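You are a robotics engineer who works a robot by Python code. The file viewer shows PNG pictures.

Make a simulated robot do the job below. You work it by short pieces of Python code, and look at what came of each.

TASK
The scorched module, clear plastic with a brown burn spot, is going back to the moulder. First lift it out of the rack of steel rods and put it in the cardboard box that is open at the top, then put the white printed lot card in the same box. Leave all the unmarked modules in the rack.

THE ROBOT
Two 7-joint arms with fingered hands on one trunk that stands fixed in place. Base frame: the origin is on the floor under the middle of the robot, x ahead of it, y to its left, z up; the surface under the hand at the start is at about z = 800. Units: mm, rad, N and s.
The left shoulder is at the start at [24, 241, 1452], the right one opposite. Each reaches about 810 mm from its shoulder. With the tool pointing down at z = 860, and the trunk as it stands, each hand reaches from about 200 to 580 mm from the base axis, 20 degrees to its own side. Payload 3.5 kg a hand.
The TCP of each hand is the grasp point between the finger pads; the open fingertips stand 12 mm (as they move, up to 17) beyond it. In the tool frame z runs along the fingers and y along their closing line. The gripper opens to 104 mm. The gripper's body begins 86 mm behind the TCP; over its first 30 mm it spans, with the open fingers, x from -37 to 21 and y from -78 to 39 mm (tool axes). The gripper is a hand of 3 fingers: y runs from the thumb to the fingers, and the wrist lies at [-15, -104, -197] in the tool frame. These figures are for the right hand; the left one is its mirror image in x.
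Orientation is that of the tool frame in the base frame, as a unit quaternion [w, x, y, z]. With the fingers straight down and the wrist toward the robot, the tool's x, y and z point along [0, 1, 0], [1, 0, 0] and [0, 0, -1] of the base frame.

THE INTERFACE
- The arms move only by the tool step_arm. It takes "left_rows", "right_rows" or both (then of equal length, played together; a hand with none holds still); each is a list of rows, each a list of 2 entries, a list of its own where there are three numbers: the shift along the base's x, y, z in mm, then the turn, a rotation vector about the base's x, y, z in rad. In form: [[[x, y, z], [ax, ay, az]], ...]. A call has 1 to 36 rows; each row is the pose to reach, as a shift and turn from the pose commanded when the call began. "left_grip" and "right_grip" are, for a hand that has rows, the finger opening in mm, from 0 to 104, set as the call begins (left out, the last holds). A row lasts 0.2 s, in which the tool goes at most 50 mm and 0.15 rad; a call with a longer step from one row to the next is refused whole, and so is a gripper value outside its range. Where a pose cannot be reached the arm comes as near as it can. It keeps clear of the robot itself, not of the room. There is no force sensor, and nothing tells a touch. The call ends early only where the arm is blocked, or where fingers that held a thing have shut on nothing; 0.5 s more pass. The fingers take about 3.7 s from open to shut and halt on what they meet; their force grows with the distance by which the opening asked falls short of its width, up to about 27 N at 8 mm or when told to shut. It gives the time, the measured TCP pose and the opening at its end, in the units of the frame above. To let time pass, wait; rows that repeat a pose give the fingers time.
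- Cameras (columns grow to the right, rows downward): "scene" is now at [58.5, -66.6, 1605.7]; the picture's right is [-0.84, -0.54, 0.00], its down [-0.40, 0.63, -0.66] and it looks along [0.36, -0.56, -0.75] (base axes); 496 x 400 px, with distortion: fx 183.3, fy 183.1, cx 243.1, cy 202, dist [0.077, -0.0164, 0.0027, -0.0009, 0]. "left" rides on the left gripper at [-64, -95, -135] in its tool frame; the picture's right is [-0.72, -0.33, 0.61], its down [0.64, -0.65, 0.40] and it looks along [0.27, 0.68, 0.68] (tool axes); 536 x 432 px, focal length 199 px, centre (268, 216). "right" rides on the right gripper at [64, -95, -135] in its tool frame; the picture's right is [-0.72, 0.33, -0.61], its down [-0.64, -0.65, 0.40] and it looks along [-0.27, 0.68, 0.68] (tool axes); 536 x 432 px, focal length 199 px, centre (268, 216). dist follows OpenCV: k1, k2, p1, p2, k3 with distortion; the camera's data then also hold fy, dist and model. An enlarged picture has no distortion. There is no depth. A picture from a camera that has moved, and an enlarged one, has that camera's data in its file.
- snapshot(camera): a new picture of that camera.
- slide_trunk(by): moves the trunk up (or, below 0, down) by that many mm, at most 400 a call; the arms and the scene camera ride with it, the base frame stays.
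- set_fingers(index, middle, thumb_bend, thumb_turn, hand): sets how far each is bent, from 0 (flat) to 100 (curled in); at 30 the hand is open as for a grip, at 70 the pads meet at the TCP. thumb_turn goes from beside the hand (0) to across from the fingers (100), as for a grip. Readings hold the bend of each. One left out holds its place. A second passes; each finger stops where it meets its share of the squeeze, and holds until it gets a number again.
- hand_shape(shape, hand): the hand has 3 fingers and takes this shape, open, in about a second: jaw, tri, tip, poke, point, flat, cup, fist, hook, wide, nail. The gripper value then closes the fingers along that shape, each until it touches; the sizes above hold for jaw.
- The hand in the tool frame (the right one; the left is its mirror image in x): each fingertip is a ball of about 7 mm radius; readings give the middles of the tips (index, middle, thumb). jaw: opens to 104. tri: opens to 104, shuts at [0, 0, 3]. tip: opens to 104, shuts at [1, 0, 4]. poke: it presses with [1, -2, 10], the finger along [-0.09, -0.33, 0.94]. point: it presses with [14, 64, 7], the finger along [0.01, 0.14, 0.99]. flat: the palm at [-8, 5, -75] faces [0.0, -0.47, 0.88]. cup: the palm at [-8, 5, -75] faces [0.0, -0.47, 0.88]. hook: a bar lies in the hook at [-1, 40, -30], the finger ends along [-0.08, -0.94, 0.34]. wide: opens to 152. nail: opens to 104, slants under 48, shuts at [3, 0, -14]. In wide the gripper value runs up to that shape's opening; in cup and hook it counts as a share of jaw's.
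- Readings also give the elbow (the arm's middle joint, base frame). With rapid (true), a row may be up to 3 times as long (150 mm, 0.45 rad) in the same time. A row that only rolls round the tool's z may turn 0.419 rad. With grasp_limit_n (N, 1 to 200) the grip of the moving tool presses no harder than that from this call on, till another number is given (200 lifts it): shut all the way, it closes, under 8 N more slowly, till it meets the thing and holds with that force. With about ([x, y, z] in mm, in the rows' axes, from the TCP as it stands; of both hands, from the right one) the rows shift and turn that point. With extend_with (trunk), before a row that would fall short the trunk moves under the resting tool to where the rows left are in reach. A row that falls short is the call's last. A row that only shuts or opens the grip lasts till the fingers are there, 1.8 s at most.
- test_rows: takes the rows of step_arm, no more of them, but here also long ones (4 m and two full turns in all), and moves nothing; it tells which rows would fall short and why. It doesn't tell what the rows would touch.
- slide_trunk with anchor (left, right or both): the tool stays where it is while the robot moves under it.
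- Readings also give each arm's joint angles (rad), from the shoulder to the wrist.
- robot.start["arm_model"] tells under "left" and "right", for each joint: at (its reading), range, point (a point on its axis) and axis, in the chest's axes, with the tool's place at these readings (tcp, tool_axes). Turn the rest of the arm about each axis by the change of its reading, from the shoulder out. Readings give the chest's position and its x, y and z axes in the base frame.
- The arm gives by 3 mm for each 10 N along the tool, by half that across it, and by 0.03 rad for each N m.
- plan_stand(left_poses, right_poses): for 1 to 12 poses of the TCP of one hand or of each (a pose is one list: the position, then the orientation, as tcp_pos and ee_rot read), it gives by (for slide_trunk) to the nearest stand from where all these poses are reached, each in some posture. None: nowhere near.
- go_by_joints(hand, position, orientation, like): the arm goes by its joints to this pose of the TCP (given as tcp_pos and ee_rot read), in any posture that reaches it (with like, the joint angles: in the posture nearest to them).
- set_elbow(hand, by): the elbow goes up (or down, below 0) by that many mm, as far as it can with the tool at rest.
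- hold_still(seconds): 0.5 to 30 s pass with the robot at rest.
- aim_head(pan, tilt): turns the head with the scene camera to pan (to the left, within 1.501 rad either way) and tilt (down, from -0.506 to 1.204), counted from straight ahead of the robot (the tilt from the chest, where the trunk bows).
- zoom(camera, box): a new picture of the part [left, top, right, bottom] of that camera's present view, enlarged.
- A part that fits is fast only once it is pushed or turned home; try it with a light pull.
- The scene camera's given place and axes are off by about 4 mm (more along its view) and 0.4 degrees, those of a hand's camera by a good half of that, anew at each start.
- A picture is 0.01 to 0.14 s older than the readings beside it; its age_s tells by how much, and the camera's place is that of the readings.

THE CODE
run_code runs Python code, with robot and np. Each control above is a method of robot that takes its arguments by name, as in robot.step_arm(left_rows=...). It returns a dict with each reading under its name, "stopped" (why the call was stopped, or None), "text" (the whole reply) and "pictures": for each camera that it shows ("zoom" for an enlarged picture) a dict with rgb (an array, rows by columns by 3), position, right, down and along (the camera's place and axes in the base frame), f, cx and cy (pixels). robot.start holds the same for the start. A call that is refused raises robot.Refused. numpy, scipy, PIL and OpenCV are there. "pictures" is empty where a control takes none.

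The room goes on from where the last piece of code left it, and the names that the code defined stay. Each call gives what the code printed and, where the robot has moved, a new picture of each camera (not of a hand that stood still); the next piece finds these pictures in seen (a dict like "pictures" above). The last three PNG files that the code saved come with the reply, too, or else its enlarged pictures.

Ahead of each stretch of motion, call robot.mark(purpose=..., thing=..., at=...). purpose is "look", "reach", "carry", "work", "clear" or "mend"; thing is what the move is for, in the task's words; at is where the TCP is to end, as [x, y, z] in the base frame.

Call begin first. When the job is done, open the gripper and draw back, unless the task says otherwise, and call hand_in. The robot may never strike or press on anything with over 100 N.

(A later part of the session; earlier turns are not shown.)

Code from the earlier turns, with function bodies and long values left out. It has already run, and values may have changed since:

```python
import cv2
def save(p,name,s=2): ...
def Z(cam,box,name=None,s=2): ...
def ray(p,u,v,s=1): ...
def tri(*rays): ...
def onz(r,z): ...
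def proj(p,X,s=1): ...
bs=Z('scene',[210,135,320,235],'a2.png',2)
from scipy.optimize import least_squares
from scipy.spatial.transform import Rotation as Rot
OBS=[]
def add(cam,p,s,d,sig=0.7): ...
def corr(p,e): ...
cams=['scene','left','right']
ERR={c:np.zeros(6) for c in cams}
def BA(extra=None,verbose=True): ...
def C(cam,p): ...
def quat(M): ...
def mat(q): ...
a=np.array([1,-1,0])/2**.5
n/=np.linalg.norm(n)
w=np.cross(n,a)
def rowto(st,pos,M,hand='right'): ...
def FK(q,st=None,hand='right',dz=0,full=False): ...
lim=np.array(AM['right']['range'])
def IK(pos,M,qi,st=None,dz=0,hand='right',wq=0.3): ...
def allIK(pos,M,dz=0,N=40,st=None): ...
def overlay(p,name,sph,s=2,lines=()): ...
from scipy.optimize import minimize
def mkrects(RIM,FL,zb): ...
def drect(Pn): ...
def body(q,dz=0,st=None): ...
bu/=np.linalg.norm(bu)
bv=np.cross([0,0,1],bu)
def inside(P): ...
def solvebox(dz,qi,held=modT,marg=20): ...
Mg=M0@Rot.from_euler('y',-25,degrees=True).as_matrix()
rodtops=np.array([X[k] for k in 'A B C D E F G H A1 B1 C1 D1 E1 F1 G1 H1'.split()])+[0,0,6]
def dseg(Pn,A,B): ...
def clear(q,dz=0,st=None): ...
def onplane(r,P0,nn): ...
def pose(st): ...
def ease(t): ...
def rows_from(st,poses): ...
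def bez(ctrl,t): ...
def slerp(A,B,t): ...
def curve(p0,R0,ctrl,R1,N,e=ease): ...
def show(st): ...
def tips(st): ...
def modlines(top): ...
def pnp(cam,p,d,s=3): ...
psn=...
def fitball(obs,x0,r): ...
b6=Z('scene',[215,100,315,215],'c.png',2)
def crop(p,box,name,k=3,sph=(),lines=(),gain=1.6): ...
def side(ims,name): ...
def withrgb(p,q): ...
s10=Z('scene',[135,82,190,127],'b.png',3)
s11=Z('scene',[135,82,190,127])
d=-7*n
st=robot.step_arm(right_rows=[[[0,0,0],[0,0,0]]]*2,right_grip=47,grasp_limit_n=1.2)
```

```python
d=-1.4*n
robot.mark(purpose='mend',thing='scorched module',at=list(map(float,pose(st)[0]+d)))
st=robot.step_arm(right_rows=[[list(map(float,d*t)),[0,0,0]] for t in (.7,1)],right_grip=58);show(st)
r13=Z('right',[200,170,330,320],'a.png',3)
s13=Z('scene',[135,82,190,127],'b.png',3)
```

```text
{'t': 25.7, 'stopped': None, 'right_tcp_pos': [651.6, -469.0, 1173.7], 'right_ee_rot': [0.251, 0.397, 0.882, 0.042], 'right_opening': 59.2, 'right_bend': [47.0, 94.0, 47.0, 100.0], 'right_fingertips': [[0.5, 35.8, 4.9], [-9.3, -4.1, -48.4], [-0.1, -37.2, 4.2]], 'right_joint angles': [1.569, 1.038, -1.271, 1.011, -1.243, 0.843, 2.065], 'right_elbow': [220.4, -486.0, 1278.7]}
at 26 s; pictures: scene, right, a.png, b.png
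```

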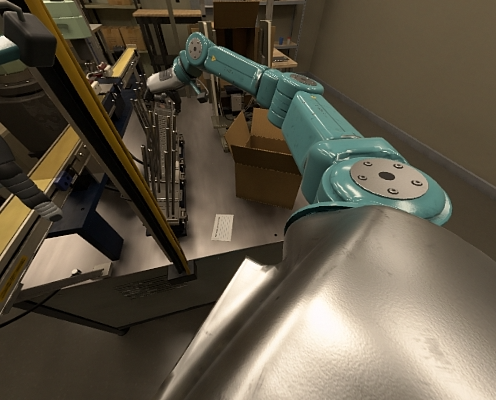

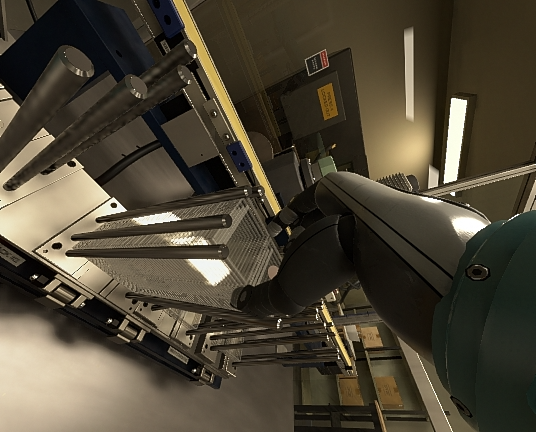

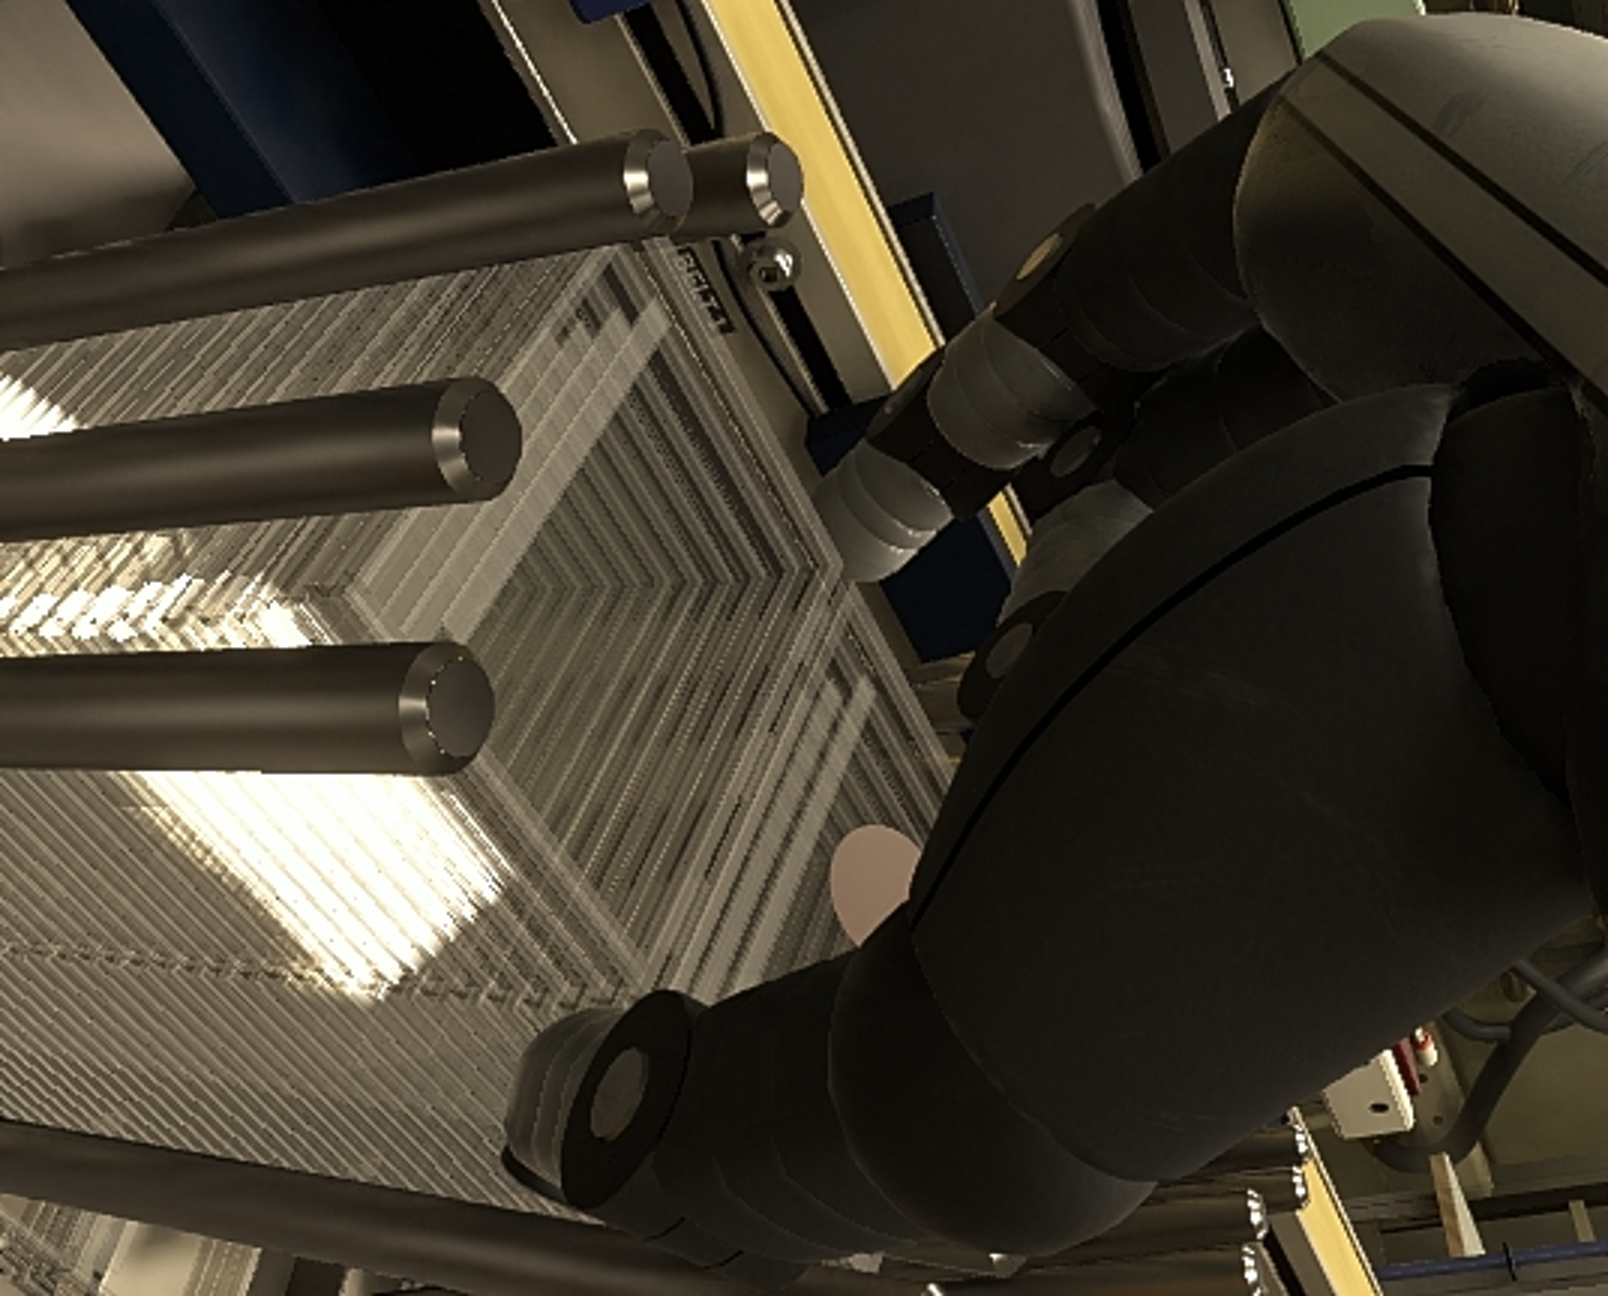

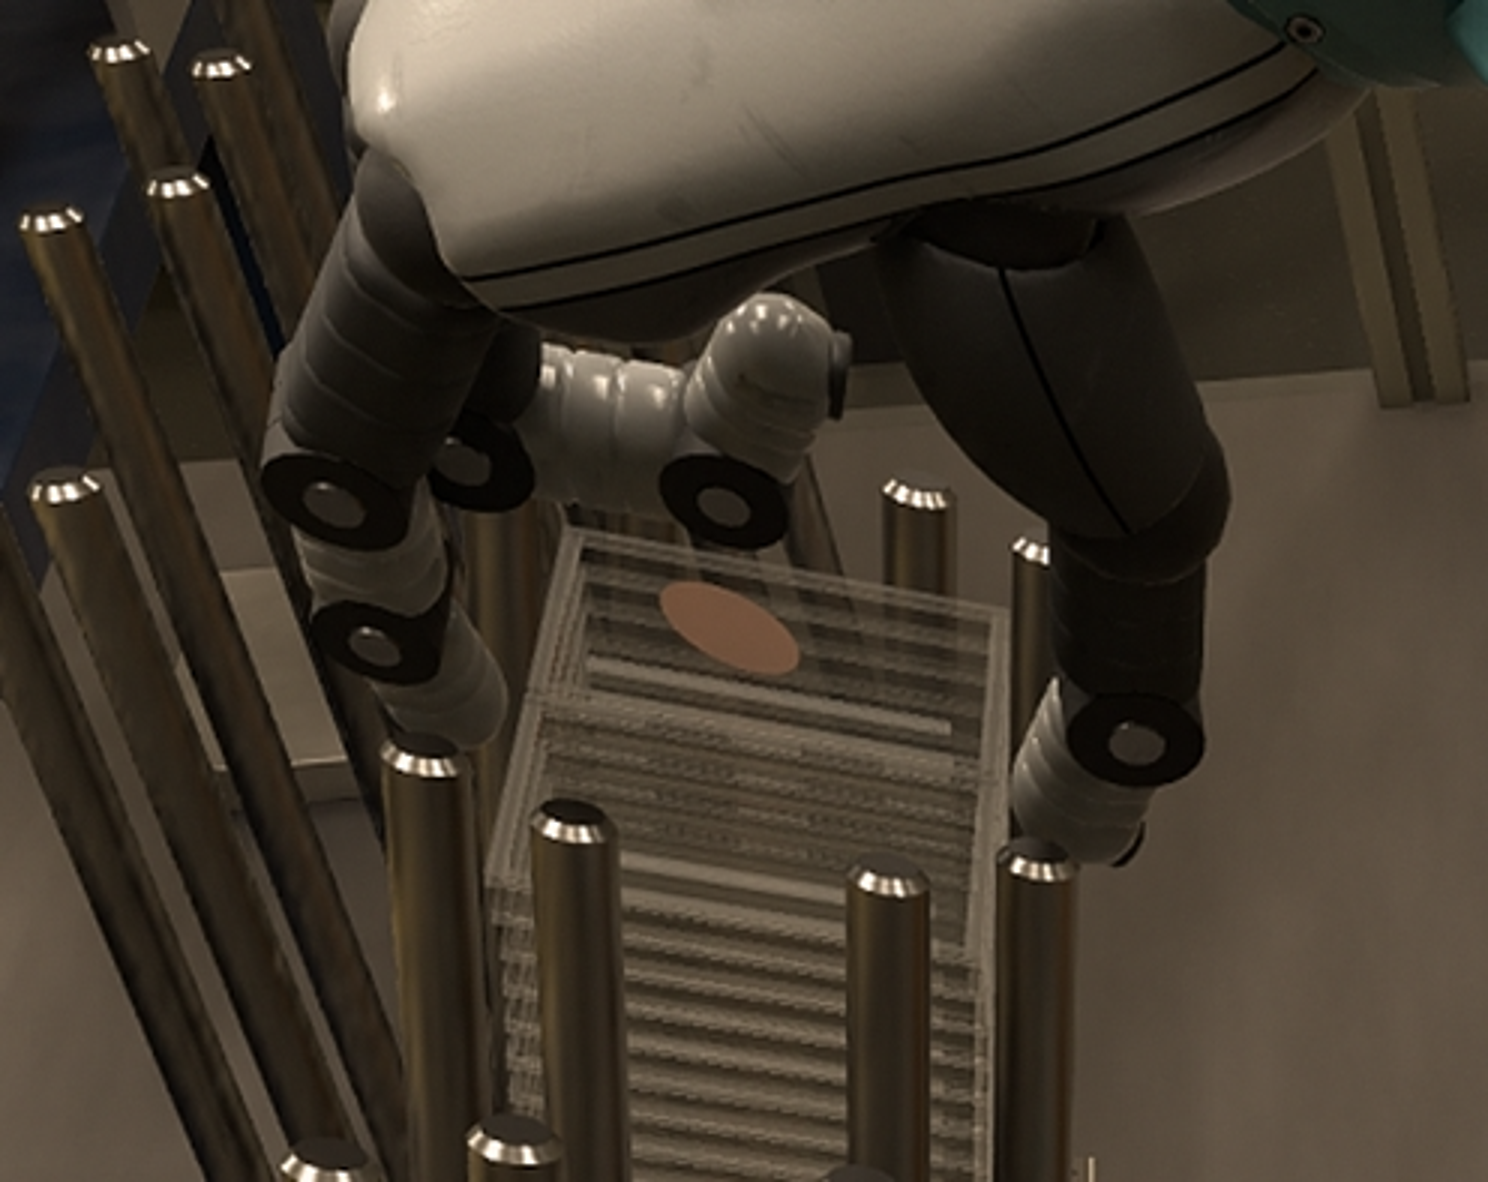

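```python
st=robot.step_arm(right_rows=[[[0,0,0],[0,0,0]]],right_grip=48,grasp_limit_n=1.5);show(st)
r14=Z('right',[245,205,300,255],'c.png',2)
d=9*n
robot.mark(purpose='carry',thing='scorched module',at=[290,-690,830])
st=robot.step_arm(right_rows=[[list(map(float,d*t)),[0,0,0]] for t in (.15,.4,.7,1)]);show(st)
r15=Z('right',[245,205,300,255],'a.png',2)
s15=Z('scene',[135,82,190,127],'b.png',3)
```

```text
{'t': 26.6, 'stopped': None, 'right_tcp_pos': [651.5, -469.0, 1173.7], 'right_ee_rot': [0.251, 0.397, 0.882, 0.042], 'right_opening': 52.2, 'right_bend': [50.0, 94.0, 49.0, 100.0], 'right_fingertips': [[0.2, 33.4, 4.7], [-8.8, -4.1, -48.5], [0.3, -34.5, 3.0]], 'right_joint angles': [1.569, 1.038, -1.271, 1.011, -1.243, 0.843, 2.065], 'right_elbow': [220.4, -486.0, 1278.7]}
{'t': 27.8, 'stopped': None, 'right_tcp_pos': [651.3, -473.2, 1181.0], 'right_ee_rot': [0.251, 0.397, 0.882, 0.042], 'right_opening': 52.7, 'right_bend': [50.0, 95.0, 49.0, 100.0], 'right_fingertips': [[0.2, 33.4, 4.7], [-8.7, -3.6, -49.7], [0.3, -34.5, 3.0]], 'right_joint angles': [1.587, 1.038, -1.267, 1.0, -1.244, 0.864, 2.063], 'right_elbow': [223.9, -488.2, 1282.1]}
at 28 s; pictures: scene, right, c.png, a.png, b.png
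```

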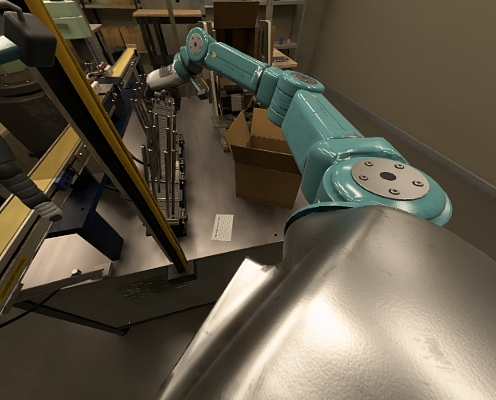

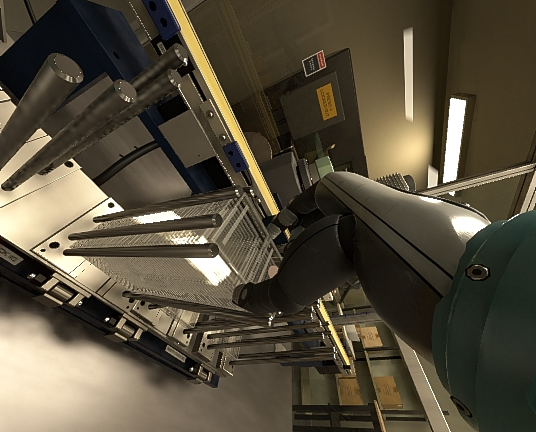

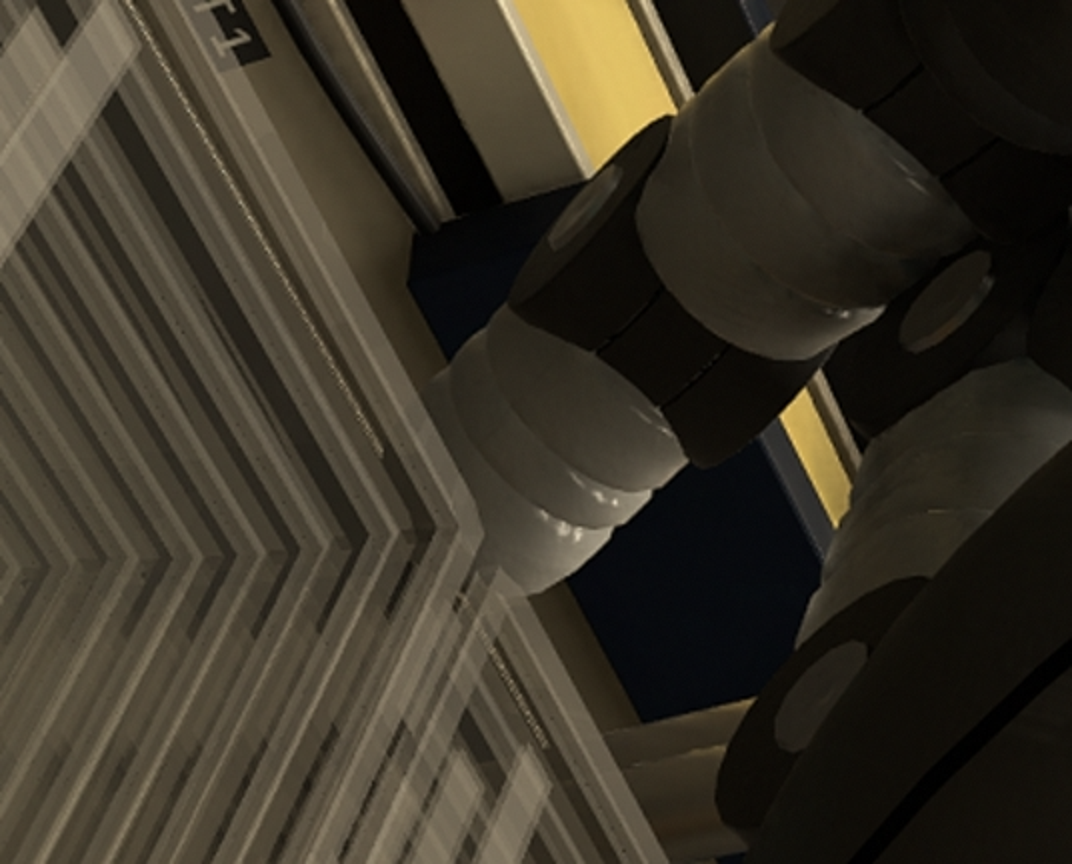

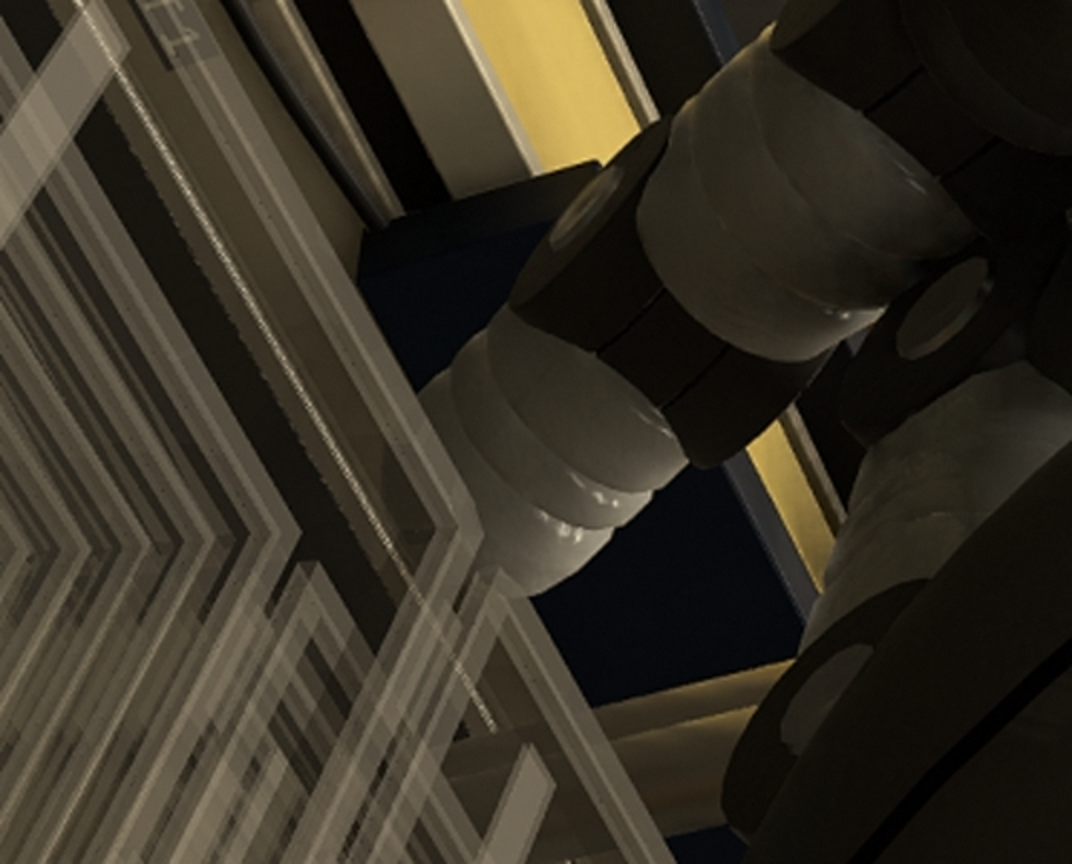

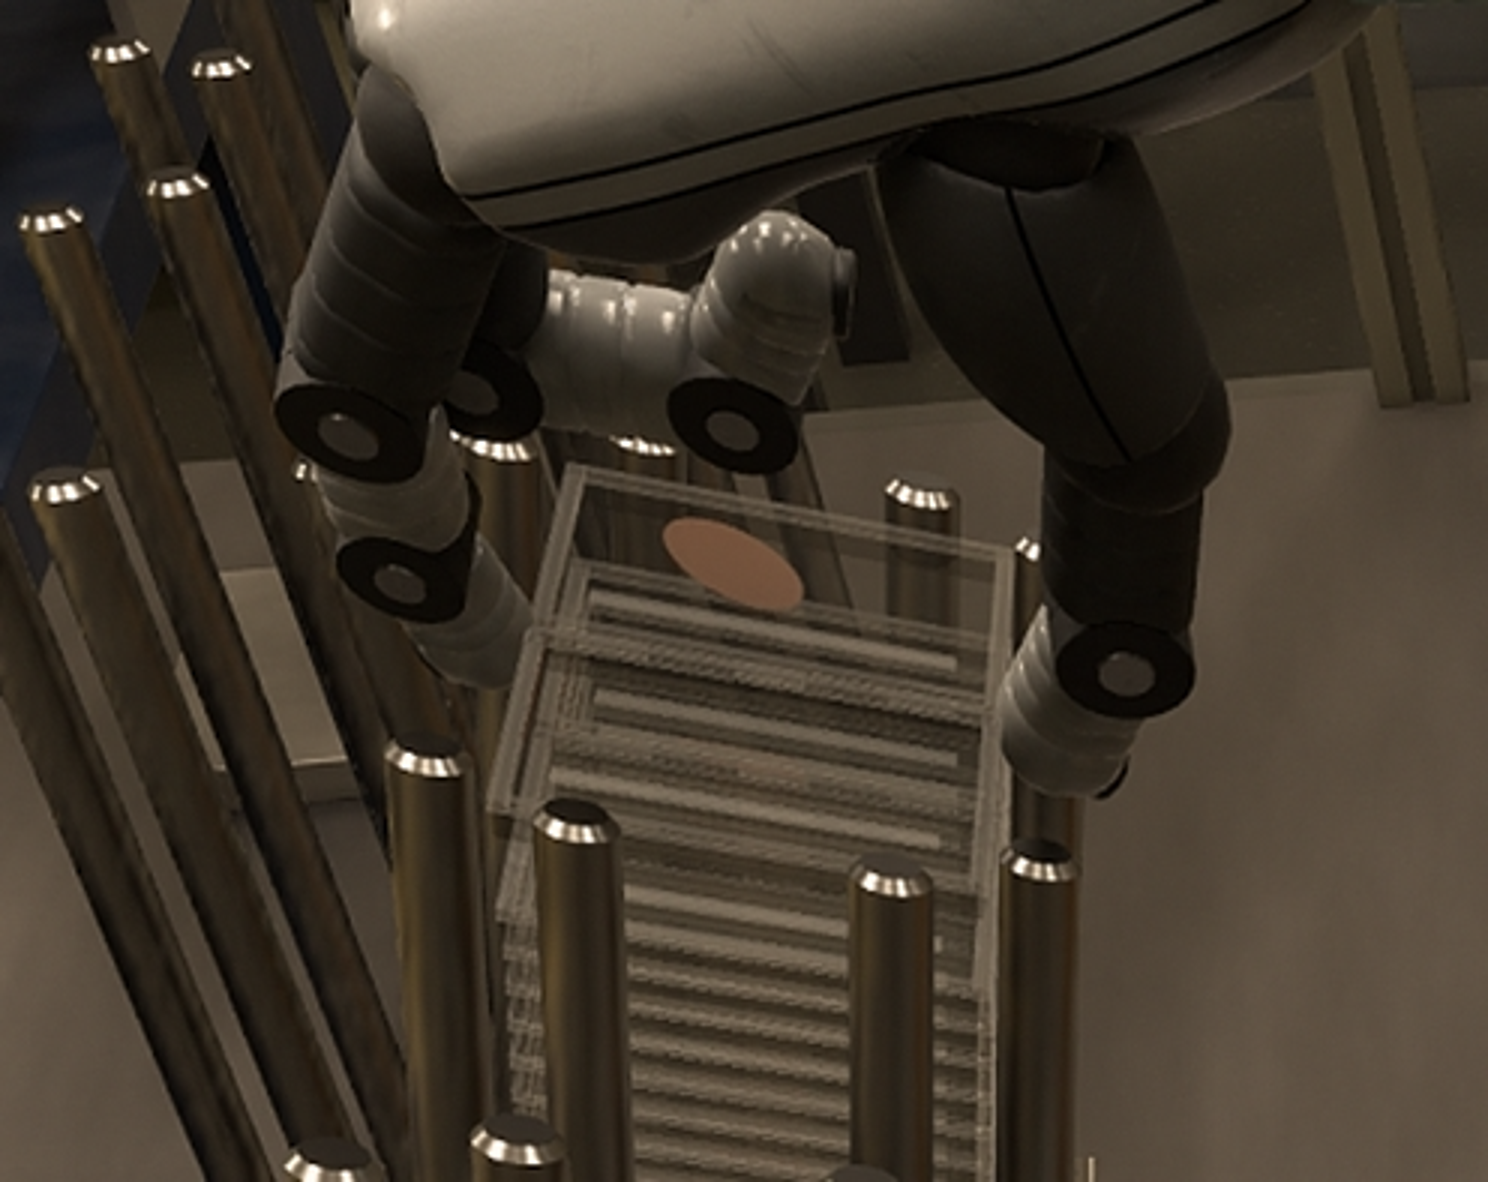

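```python
add('scene',b6,2,dict(bx_nl_bot=(297,663),bx_nl_rim=(290,428),bx_nr_rim=(758,517),bx_nflap_l=(260,300),bx_lflap_n=(215,238),bx_lflap_f=(339,69),bx_fl_rim=(398,233),bx_fflap_l=(419,51)))
add('scene',bs,2,dict(bx_nl_rim=(231,439),bx_nr_rim=(673,535),bx_nflap_l=(197,350),bx_lflap_n=(157,279)))
def BA2():
    names=sorted({o[2] for o in OBS});names=[k for k in names if sum(o[2]==k for o in OBS)>1];idx={k:i for i,k in enumerate(names)}
    ob=[o for o in OBS if o[2] in idx]
    keys=sorted({tuple(o[1]['position']) for o in ob});ki=np.array([keys.index(tuple(o[1]['position'])) for o in ob])
    ci=np.array([cams.index(o[0]) for o in ob]);pi=np.array([idx[o[2]] for o in ob])
    cp=[corr(o[1],np.zeros(6)) for o in ob]
    Ms=np.array([[p['right'],p['down'],p['along']] for p in cp]);Ps=np.array([p['position'] for p in cp]);F=np.array([p['f'] for p in cp]);Cc=np.array([[p['cx'],p['cy']] for p in cp]);UV=np.array([o[3:5] for o in ob])
    X0=np.array([tri(*[ray(o[1],o[3],o[4]) for o in ob if o[2]==k])[0] for k in names])
    sg=np.array([[2.5,2.5,4,.004,.004,.004],[1.4,1.4,2,.0025,.0025,.0025],[1.4,1.4,2,.0025,.0025,.0025]]);sp=np.array([.7,.7,.7,.001,.001,.001]);nk=len(keys)*6
    def f(x):
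        e=(x[:18].reshape(3,6)*sg)[ci]+(x[18:18+nk].reshape(-1,6)*sp)[ki];Xp=x[18+nk:].reshape(-1,3)[pi]
        c=np.einsum('nij,nj->ni',Ms,Xp-Ps)-e[:,:3];c=c-np.cross(e[:,3:],c)
        return np.r_[x[:18+nk],((Cc+F[:,None]*c[:,:2]/c[:,2:]-UV)/.6).ravel()]
    so=least_squares(f,np.r_[np.zeros(18+nk),X0.ravel()],loss='soft_l1',f_scale=2)
    for c,e in zip(cams,so.x[:18].reshape(3,6)*sg): ERR[c]=e;print(c,e.round(4))
    print('rms',np.sqrt(np.mean(so.fun[18+nk:]**2)))
    return {k:so.x[18+nk:].reshape(-1,3)[i] for k,i in idx.items()}
X=BA2()
for k in X:
    if k[0] in 'bkl' or k=='spot': print(k,X[k].round(1))
print(np.linalg.norm(X['k1']-X['k2']),np.linalg.norm(X['k1']-X['k4']))
bsc=C('scene',bs)
zr_=np.mean([X[k][2] for k in ('bx_nl_rim','bx_nr_rim','bx_fl_rim')])
RIM=np.array([onz(ray(bsc,*uv,2),zr_) for uv in [(231,439),(342,219),(720,290),(673,535)]])
FL=[np.array([onz(ray(bsc,*uv,2),z) for uv in uvs]) for uvs,z in (([(157,279),(281,75)],X['bx_lflap_f'][2]),([(359,53),(762,119)],X['bx_fflap_l'][2]),([(823,167),(789,411)],X['bx_lflap_f'][2]),([(695,455),(197,350)],X['bx_nflap_l'][2]))]
print(RIM,FL)
rects=mkrects(RIM,FL,800);bc=RIM.mean(0)
cs2=Z('scene',[190,198,260,262],'a.png',3)
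cl2=Z('left',[456,190,536,280],'b.png',3)
```

```text
scene [-0.251 -4.343  2.423 -0.004  0.004  0.004]
left [ 0.154  1.557 -3.096 -0.001  0.003 -0.001]
right [-0.738 -0.874  1.285  0.002 -0.    -0.   ]
rms 0.6189454869661603
bx_fflap_l [ 505.2 -812.9 1095.4]
bx_fl_rim [ 490.5 -767.7  995.9]
bx_lflap_f [ 531.9 -760.  1097. ]
bx_lflap_n [ 475.6 -552.2 1097.5]
bx_nflap_l [ 423.6 -517.8 1096.4]
bx_nl_bot [ 434.2 -551.1  799.4]
bx_nl_rim [ 436.5 -557.5  989.8]
bx_nr_rim [ 184.2 -633.1  984.5]
k1 [ 388.  -309.   801.1]
k2 [ 450.  -420.1  800.8]
k3 [ 384.  -457.1  800.1]
k4 [ 321.9 -345.9  802.3]
l1a [ 366.7 -329.8  801.5]
l1b [ 420.8 -427.6  801.1]
l5a [ 337.3 -345.9  802. ]
l5b [ 391.6 -443.7  800.9]
spot [ 678.1 -489.  1170.9]
127.15620285478468 75.7338703209548
[[ 436.4 -556.7  990.1]
 [ 493.9 -774.   990.1]
 [ 243.4 -842.5  990.1]
 [ 183.5 -627.5  990.1]] [array([[ 476.1, -552. , 1097. ],
       [ 531.8, -759.1, 1097. ]]), array([[ 504.7, -810.6, 1095.4],
       [ 253.7, -879.5, 1095.4]]), array([[ 203.8, -848.5, 1097. ],
       [ 146.3, -638.6, 1097. ]]), array([[ 174.2, -585.2, 1096.4],
       [ 424.1, -517.1, 1096.4]])]
at 28 s; pictures: a.png, b.png
```

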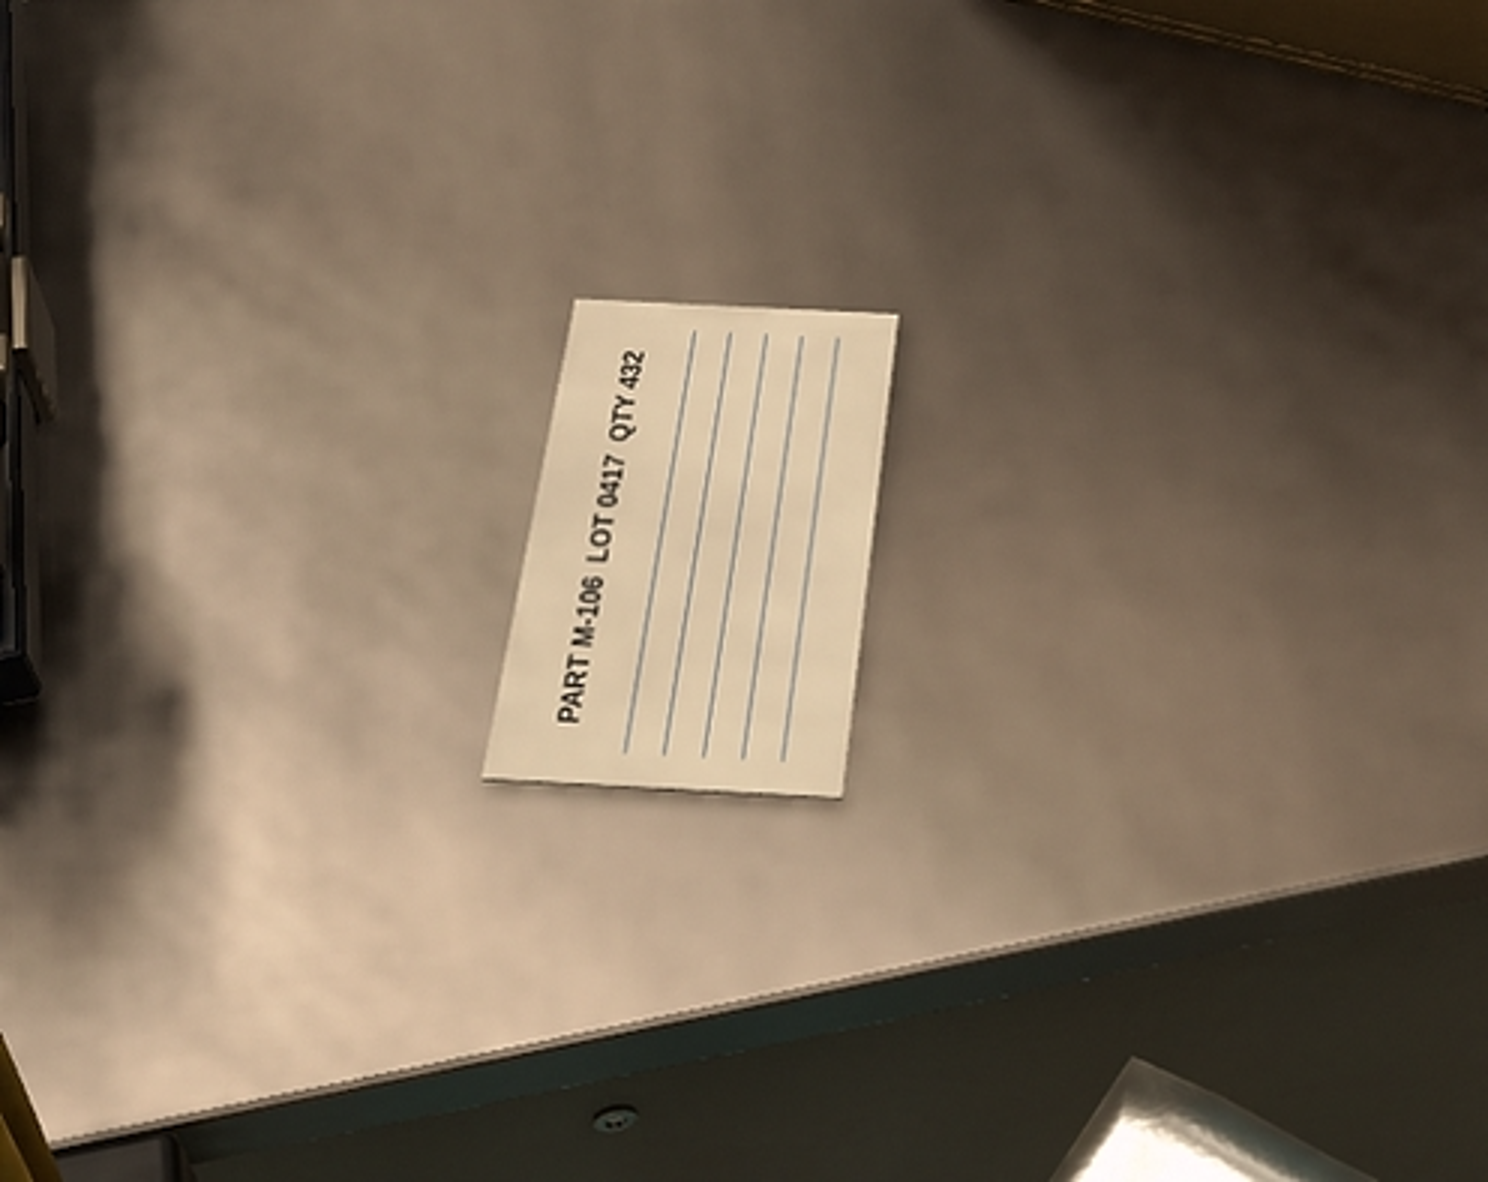

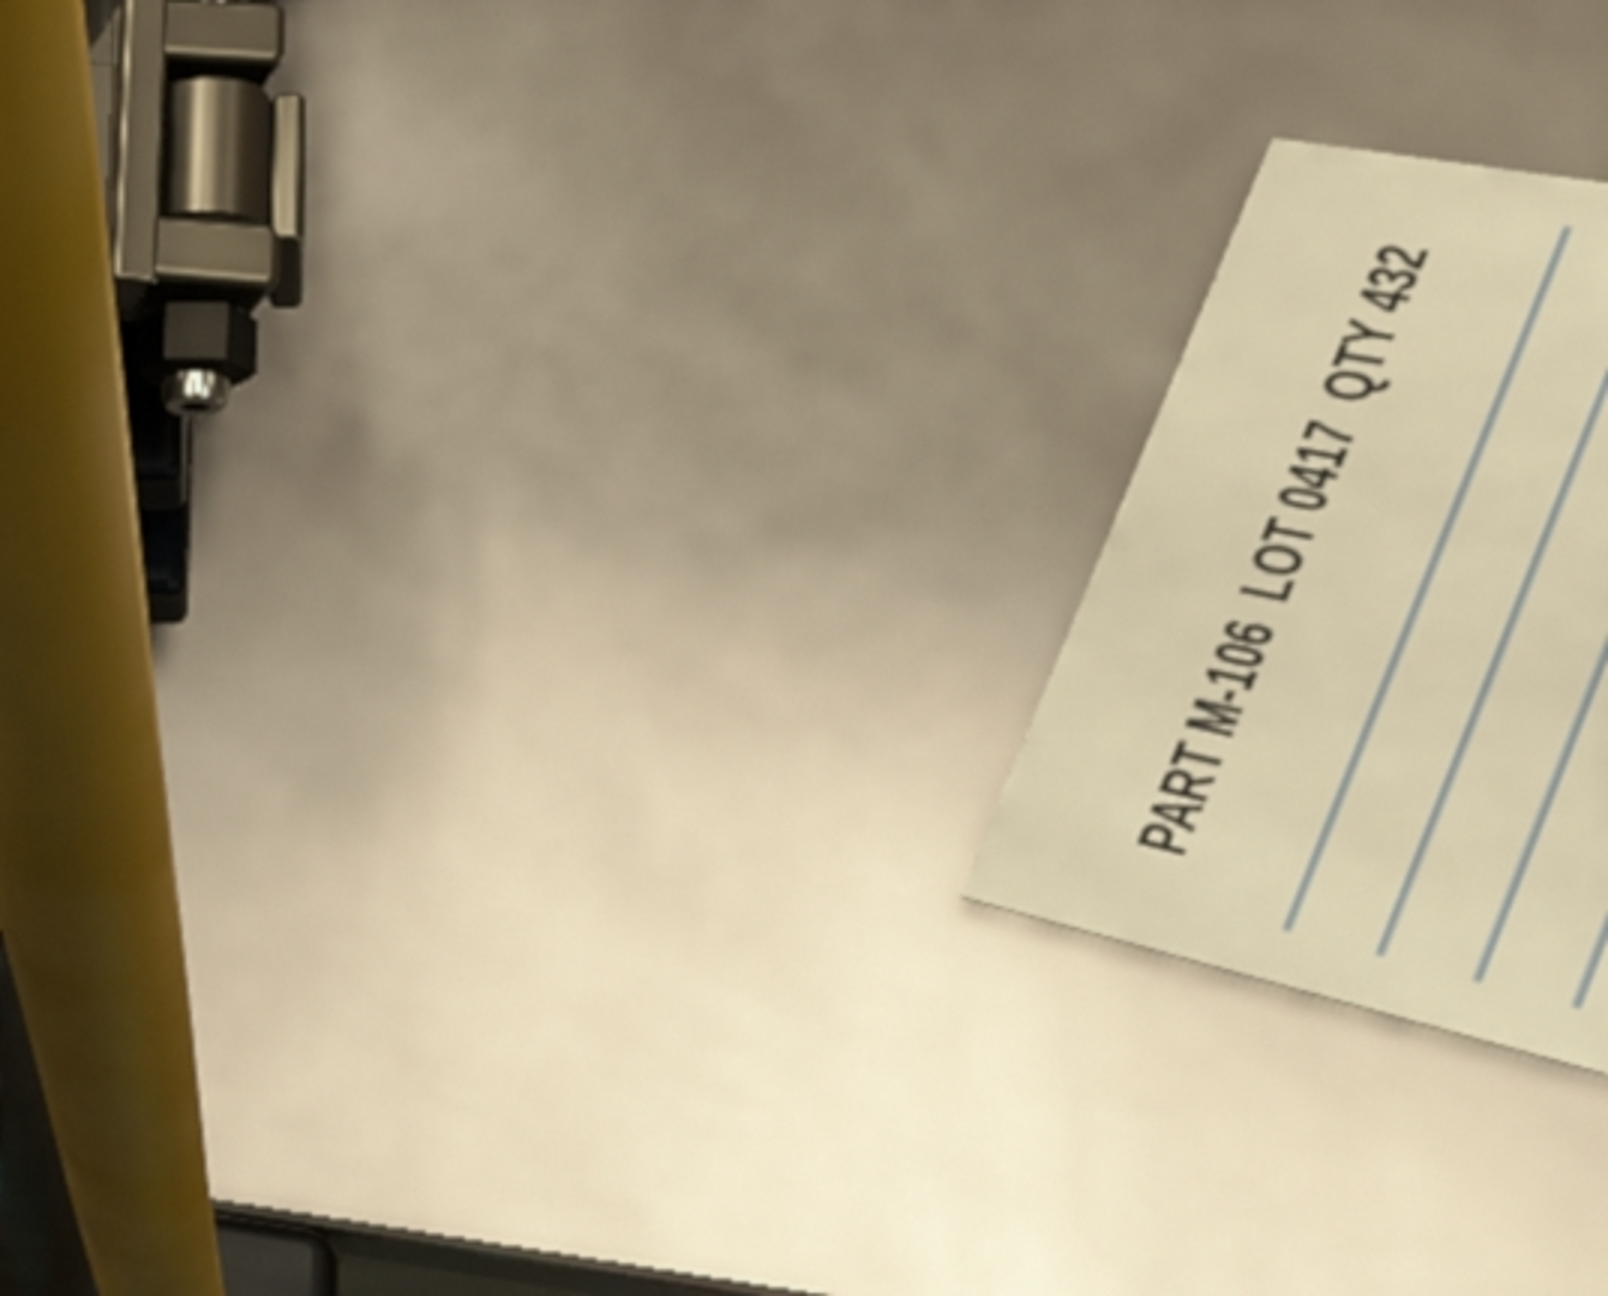

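```python
aT=Mg.T@a;nT=Mg.T@n
modT=np.array([np.array([0,sy*27,9])+sx*53*aT for sx in(-1,1) for sy in(-1,1)])
def inside(P): d=P-bc;return np.minimum(127-abs(d@bu),109-abs(d@bv))
def solvebox2(qi,wt,marg=20,jm=.17):
    def cons(q):
        Pn,r,p,M=body(q,0,st);h=p+modT@M.T
        return np.concatenate([drect(Pn)-r-marg,inside(h)-marg,inside(Pn[13:])-r[13:]-marg*.5,h[:,2]-808])/100
    def ob(q):
        p,M=FK(q,st);return (p[2]+wt*(1-(M@nT)[2]))/100
    s=minimize(ob,qi,constraints={'type':'ineq','fun':cons},bounds=list(zip(lim[:,0]+jm,lim[:,1]-jm)),method='SLSQP',options={'maxiter':100})
    return s.x,cons(s.x).min()*100
SOL=[]
for wt in (50,200):
    for yaw in (10,-15,-40):
        M=Rot.from_euler('z',yaw,degrees=True).as_matrix()@mat([0,.707,.707,0])@Rot.from_euler('x',15,degrees=True).as_matrix()
        qi,e=IK([340,-720,930],M,np.array([1.4,1.2,-2.3,.8,-.5,.8,2.5]),st=st)
        q,c=solvebox2(qi,wt);SOL.append(q)
        p,M,pts=FK(q,st,full=True);print(wt,round(c),q.round(2),p.round(),'y',M[:,1].round(2),'z',M[:,2].round(2),'el',pts[3].round(),'wr',pts[5].round(),'corners',(p+modT@M.T)[:,2].round())
print(FK(np.array(st['right_joint angles']),st)[0],st['right_tcp_pos'])
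```

```text
50 0 [ 1.27  1.21 -2.4   0.7   0.    0.54  1.13] [ 341. -721.  830.] y [ 0.82  0.47 -0.32] z [-0.1  -0.44 -0.89] el [ 155. -516. 1218.] wr [ 283. -694. 1044.] corners [835. 818. 825. 808.]
50 0 [ 1.24  1.14 -2.4   0.56 -0.69  0.54  2.83] [ 306. -749.  833.] y [ 0.78 -0.52 -0.34] z [-0.43 -0.04 -0.9 ] el [ 171. -506. 1206.] wr [ 302. -699. 1051.] corners [843. 824. 827. 808.]
50 0 [ 1.42  0.77  2.4   0.8  -2.08 -0.82  0.33] [ 282. -709.  850.] y [-0.21 -0.87 -0.44] z [ 0.05  0.44 -0.9 ] el [ 240. -464. 1218.] wr [ 278. -701. 1073.] corners [872. 848. 836. 812.]
200 0 [ 1.21  1.21 -2.4   0.62  0.2   0.56  1.2 ] [ 336. -735.  832.] y [ 0.92  0.3  -0.24] z [-0.12 -0.36 -0.92] el [ 152. -515. 1211.] wr [ 268. -708. 1044.] corners [837. 824. 824. 811.]
200 0 [ 1.26  1.17 -2.4   0.61 -0.68  0.49  2.83] [ 306. -750.  834.] y [ 0.79 -0.53 -0.31] z [-0.39 -0.03 -0.92] el [ 164. -511. 1213.] wr [ 293. -701. 1052.] corners [844. 827. 825. 808.]
200 0 [ 1.24  1.13 -2.4   0.56 -0.66  0.52  2.83] [ 317. -746.  834.] y [ 0.79 -0.52 -0.32] z [-0.4  -0.04 -0.92] el [ 173. -505. 1206.] wr [ 306. -698. 1052.] corners [844. 827. 825. 808.]
[ 651.946 -472.798 1181.664] [651.3, -473.2, 1181.0]
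at 28 s; pictures: none, as the robot has not moved
```

```python
qb=SOL[0];pb,Mb=FK(qb,st)
def IK3(pos,M,qi,q3,st):
    def f(x):
        q=np.insert(x,2,q3);p,Mm=FK(q,st);return np.concatenate([p-pos,300*cv2.Rodrigues(Mm@M.T)[0].ravel()])
    s=least_squares(f,np.delete(qi,2));return np.insert(s.x,2,q3),np.linalg.norm(s.fun)
Mb=Rot.from_matrix(Mb).as_matrix()
qc=np.array(st['right_joint angles'])
pl=pose(st)[0]+n*45-w*10
ql,_=IK3(pl,Mg,qc,qc[2],st)
ph=np.array([372,-705,1165.])
q=qb.copy()
def modclear(q):
    p,M=FK(q,st);h=p+modT@M.T;return round(drect(h).min()),round(min(dseg(h,t,t-n*260).min() for t in rodtops))
for t in np.linspace(0,1,9):
    out=[]
    for q3 in (-2.4,-2.1,-1.8):
        q,e=IK3(pb+(ph-pb)*t,Mb,q,q3,st);out.append(clear(q,0,st)[2])
        if q3==-2.4: qh=q.copy()
    q=qh.copy();print((pb+(ph-pb)*t).round(),qh.round(2),out,modclear(qh))
for t in np.linspace(0,1,11):
    q=ql+(qh-ql)*t;p,M=FK(q,st);print(p.round(),(M@nT).round(2),clear(q,0,st),modclear(q))
```

```text
[ 341. -721.  830.] [ 1.28  1.21 -2.4   0.7   0.01  0.54  1.13] [20, 17, 13] (30, 415)
[ 345. -719.  871.] [ 1.53  1.35 -2.4   0.89 -0.44  0.53  1.42] [25, 25, 25] (31, 399)
[ 349. -717.  913.] [ 1.77  1.46 -2.4   1.02 -0.85  0.61  1.68] [40, 40, 40] (32, 384)
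[ 353. -715.  955.] [ 2.02  1.55 -2.4   1.11 -1.15  0.76  1.86] [51, 51, 51] (33, 368)
[ 357. -713.  997.] [ 2.25  1.61 -2.4   1.16 -1.35  0.94  1.95] [47, 47, 47] (34, 352)
[ 360. -711. 1039.] [ 2.45  1.64 -2.4   1.19 -1.48  1.11  2.  ] [48, 48, 48] (48, 337)
[ 364. -709. 1081.] [ 2.6   1.63 -2.4   1.19 -1.55  1.25  2.03] [59, 59, 59] (63, 321)
[ 368. -707. 1123.] [ 2.7   1.59 -2.4   1.17 -1.57  1.35  2.04] [70, 70, 70] (78, 307)
[ 372. -705. 1165.] [ 2.76  1.52 -2.4   1.12 -1.54  1.43  2.04] [81, 81, 81] (100, 297)
[ 636. -489. 1221.] [-0.2  -0.2   0.96] (41, 249, 152) (172, 35)
[ 616. -518. 1231.] [-0.16 -0.11  0.98] (52, 257, 142) (156, 52)
[ 593. -548. 1237.] [-0.13 -0.03  0.99] (58, 265, 135) (143, 66)
[ 568. -578. 1240.] [-0.08  0.03  1.  ] (66, 273, 132) (136, 92)
[ 540. -606. 1240.] [-0.03  0.08  1.  ] (88, 281, 133) (132, 124)
[ 511. -633. 1237.] [0.03 0.11 0.99] (117, 289, 133) (127, 157)
[ 481. -656. 1229.] [0.09 0.13 0.99] (150, 297, 110) (119, 190)
[ 451. -675. 1218.] [0.15 0.13 0.98] (182, 304, 91) (111, 221)
[ 423. -690. 1203.] [0.21 0.12 0.97] (213, 310, 79) (104, 249)
[ 396. -700. 1185.] [0.27 0.1  0.96] (237, 316, 76) (106, 275)
[ 372. -705. 1165.] [0.33 0.08 0.94] (253, 320, 81) (100, 297)
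at 28 s; pictures: none, as the robot has not moved
```

```python
qh2,e=IK3(ph,Mb,qh,-2.15,st);print(qh2.round(2),e)
cl_=[(clear(ql+(qh2-ql)*t,0,st)+modclear(ql+(qh2-ql)*t)) for t in np.linspace(0,1,11)];print(np.min(cl_,0))
assert np.min(cl_)>25
robot.mark(purpose='carry',thing='scorched module',at=list(map(float,pb)))
rows=[[list(map(float,n*h-w*s)),[0,0,0]] for h,s in ((3,0),(8,0),(16,0),(27,2),(38,6),(45,10))]
st=robot.step_arm(right_rows=rows);show(st)
s16=Z('scene',[135,72,200,127],'b.png',3)
if st['stopped'] is None and st['right_opening']>50.5:
    st=robot.go_by_joints(hand='right',position=list(map(float,ph)),orientation=list(map(float,quat(Mb))),like=list(map(float,qh2)));show(st)
r16=Z('right',[200,170,330,320],'a.png',2)
s17=Z('scene',[135,82,190,127],'c.png',2)
```

```text
[ 2.53  1.53 -2.15  1.12 -1.56  1.44  2.04] 1.455764877433033e-07
[ 41 249  72  96  35]
{'t': 29.5, 'stopped': None, 'right_tcp_pos': [635.4, -488.7, 1222.2], 'right_ee_rot': [0.251, 0.397, 0.882, 0.042], 'right_opening': 52.7, 'right_bend': [50.0, 95.0, 49.0, 100.0], 'right_fingertips': [[0.2, 33.4, 4.7], [-8.7, -3.6, -49.7], [0.3, -34.5, 3.0]], 'right_joint angles': [1.672, 1.068, -1.251, 0.995, -1.262, 0.967, 2.079], 'right_elbow': [212.2, -492.1, 1295.1]}
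{'t': 31.3, 'stopped': None, 'right_tcp_pos': [371.9, -706.2, 1164.5], 'right_ee_rot': [0.063, 0.464, 0.855, -0.226], 'right_opening': 52.7, 'right_bend': [50.0, 95.0, 49.0, 100.0], 'right_fingertips': [[0.2, 33.4, 4.7], [-8.7, -3.6, -49.7], [0.3, -34.5, 3.0]], 'right_joint angles': [2.372, 1.524, -1.981, 1.114, -1.576, 1.45, 2.035], 'right_elbow': [85.1, -542.0, 1302.9]}
at 31 s; pictures: scene, right, b.png, a.png, c.png
```

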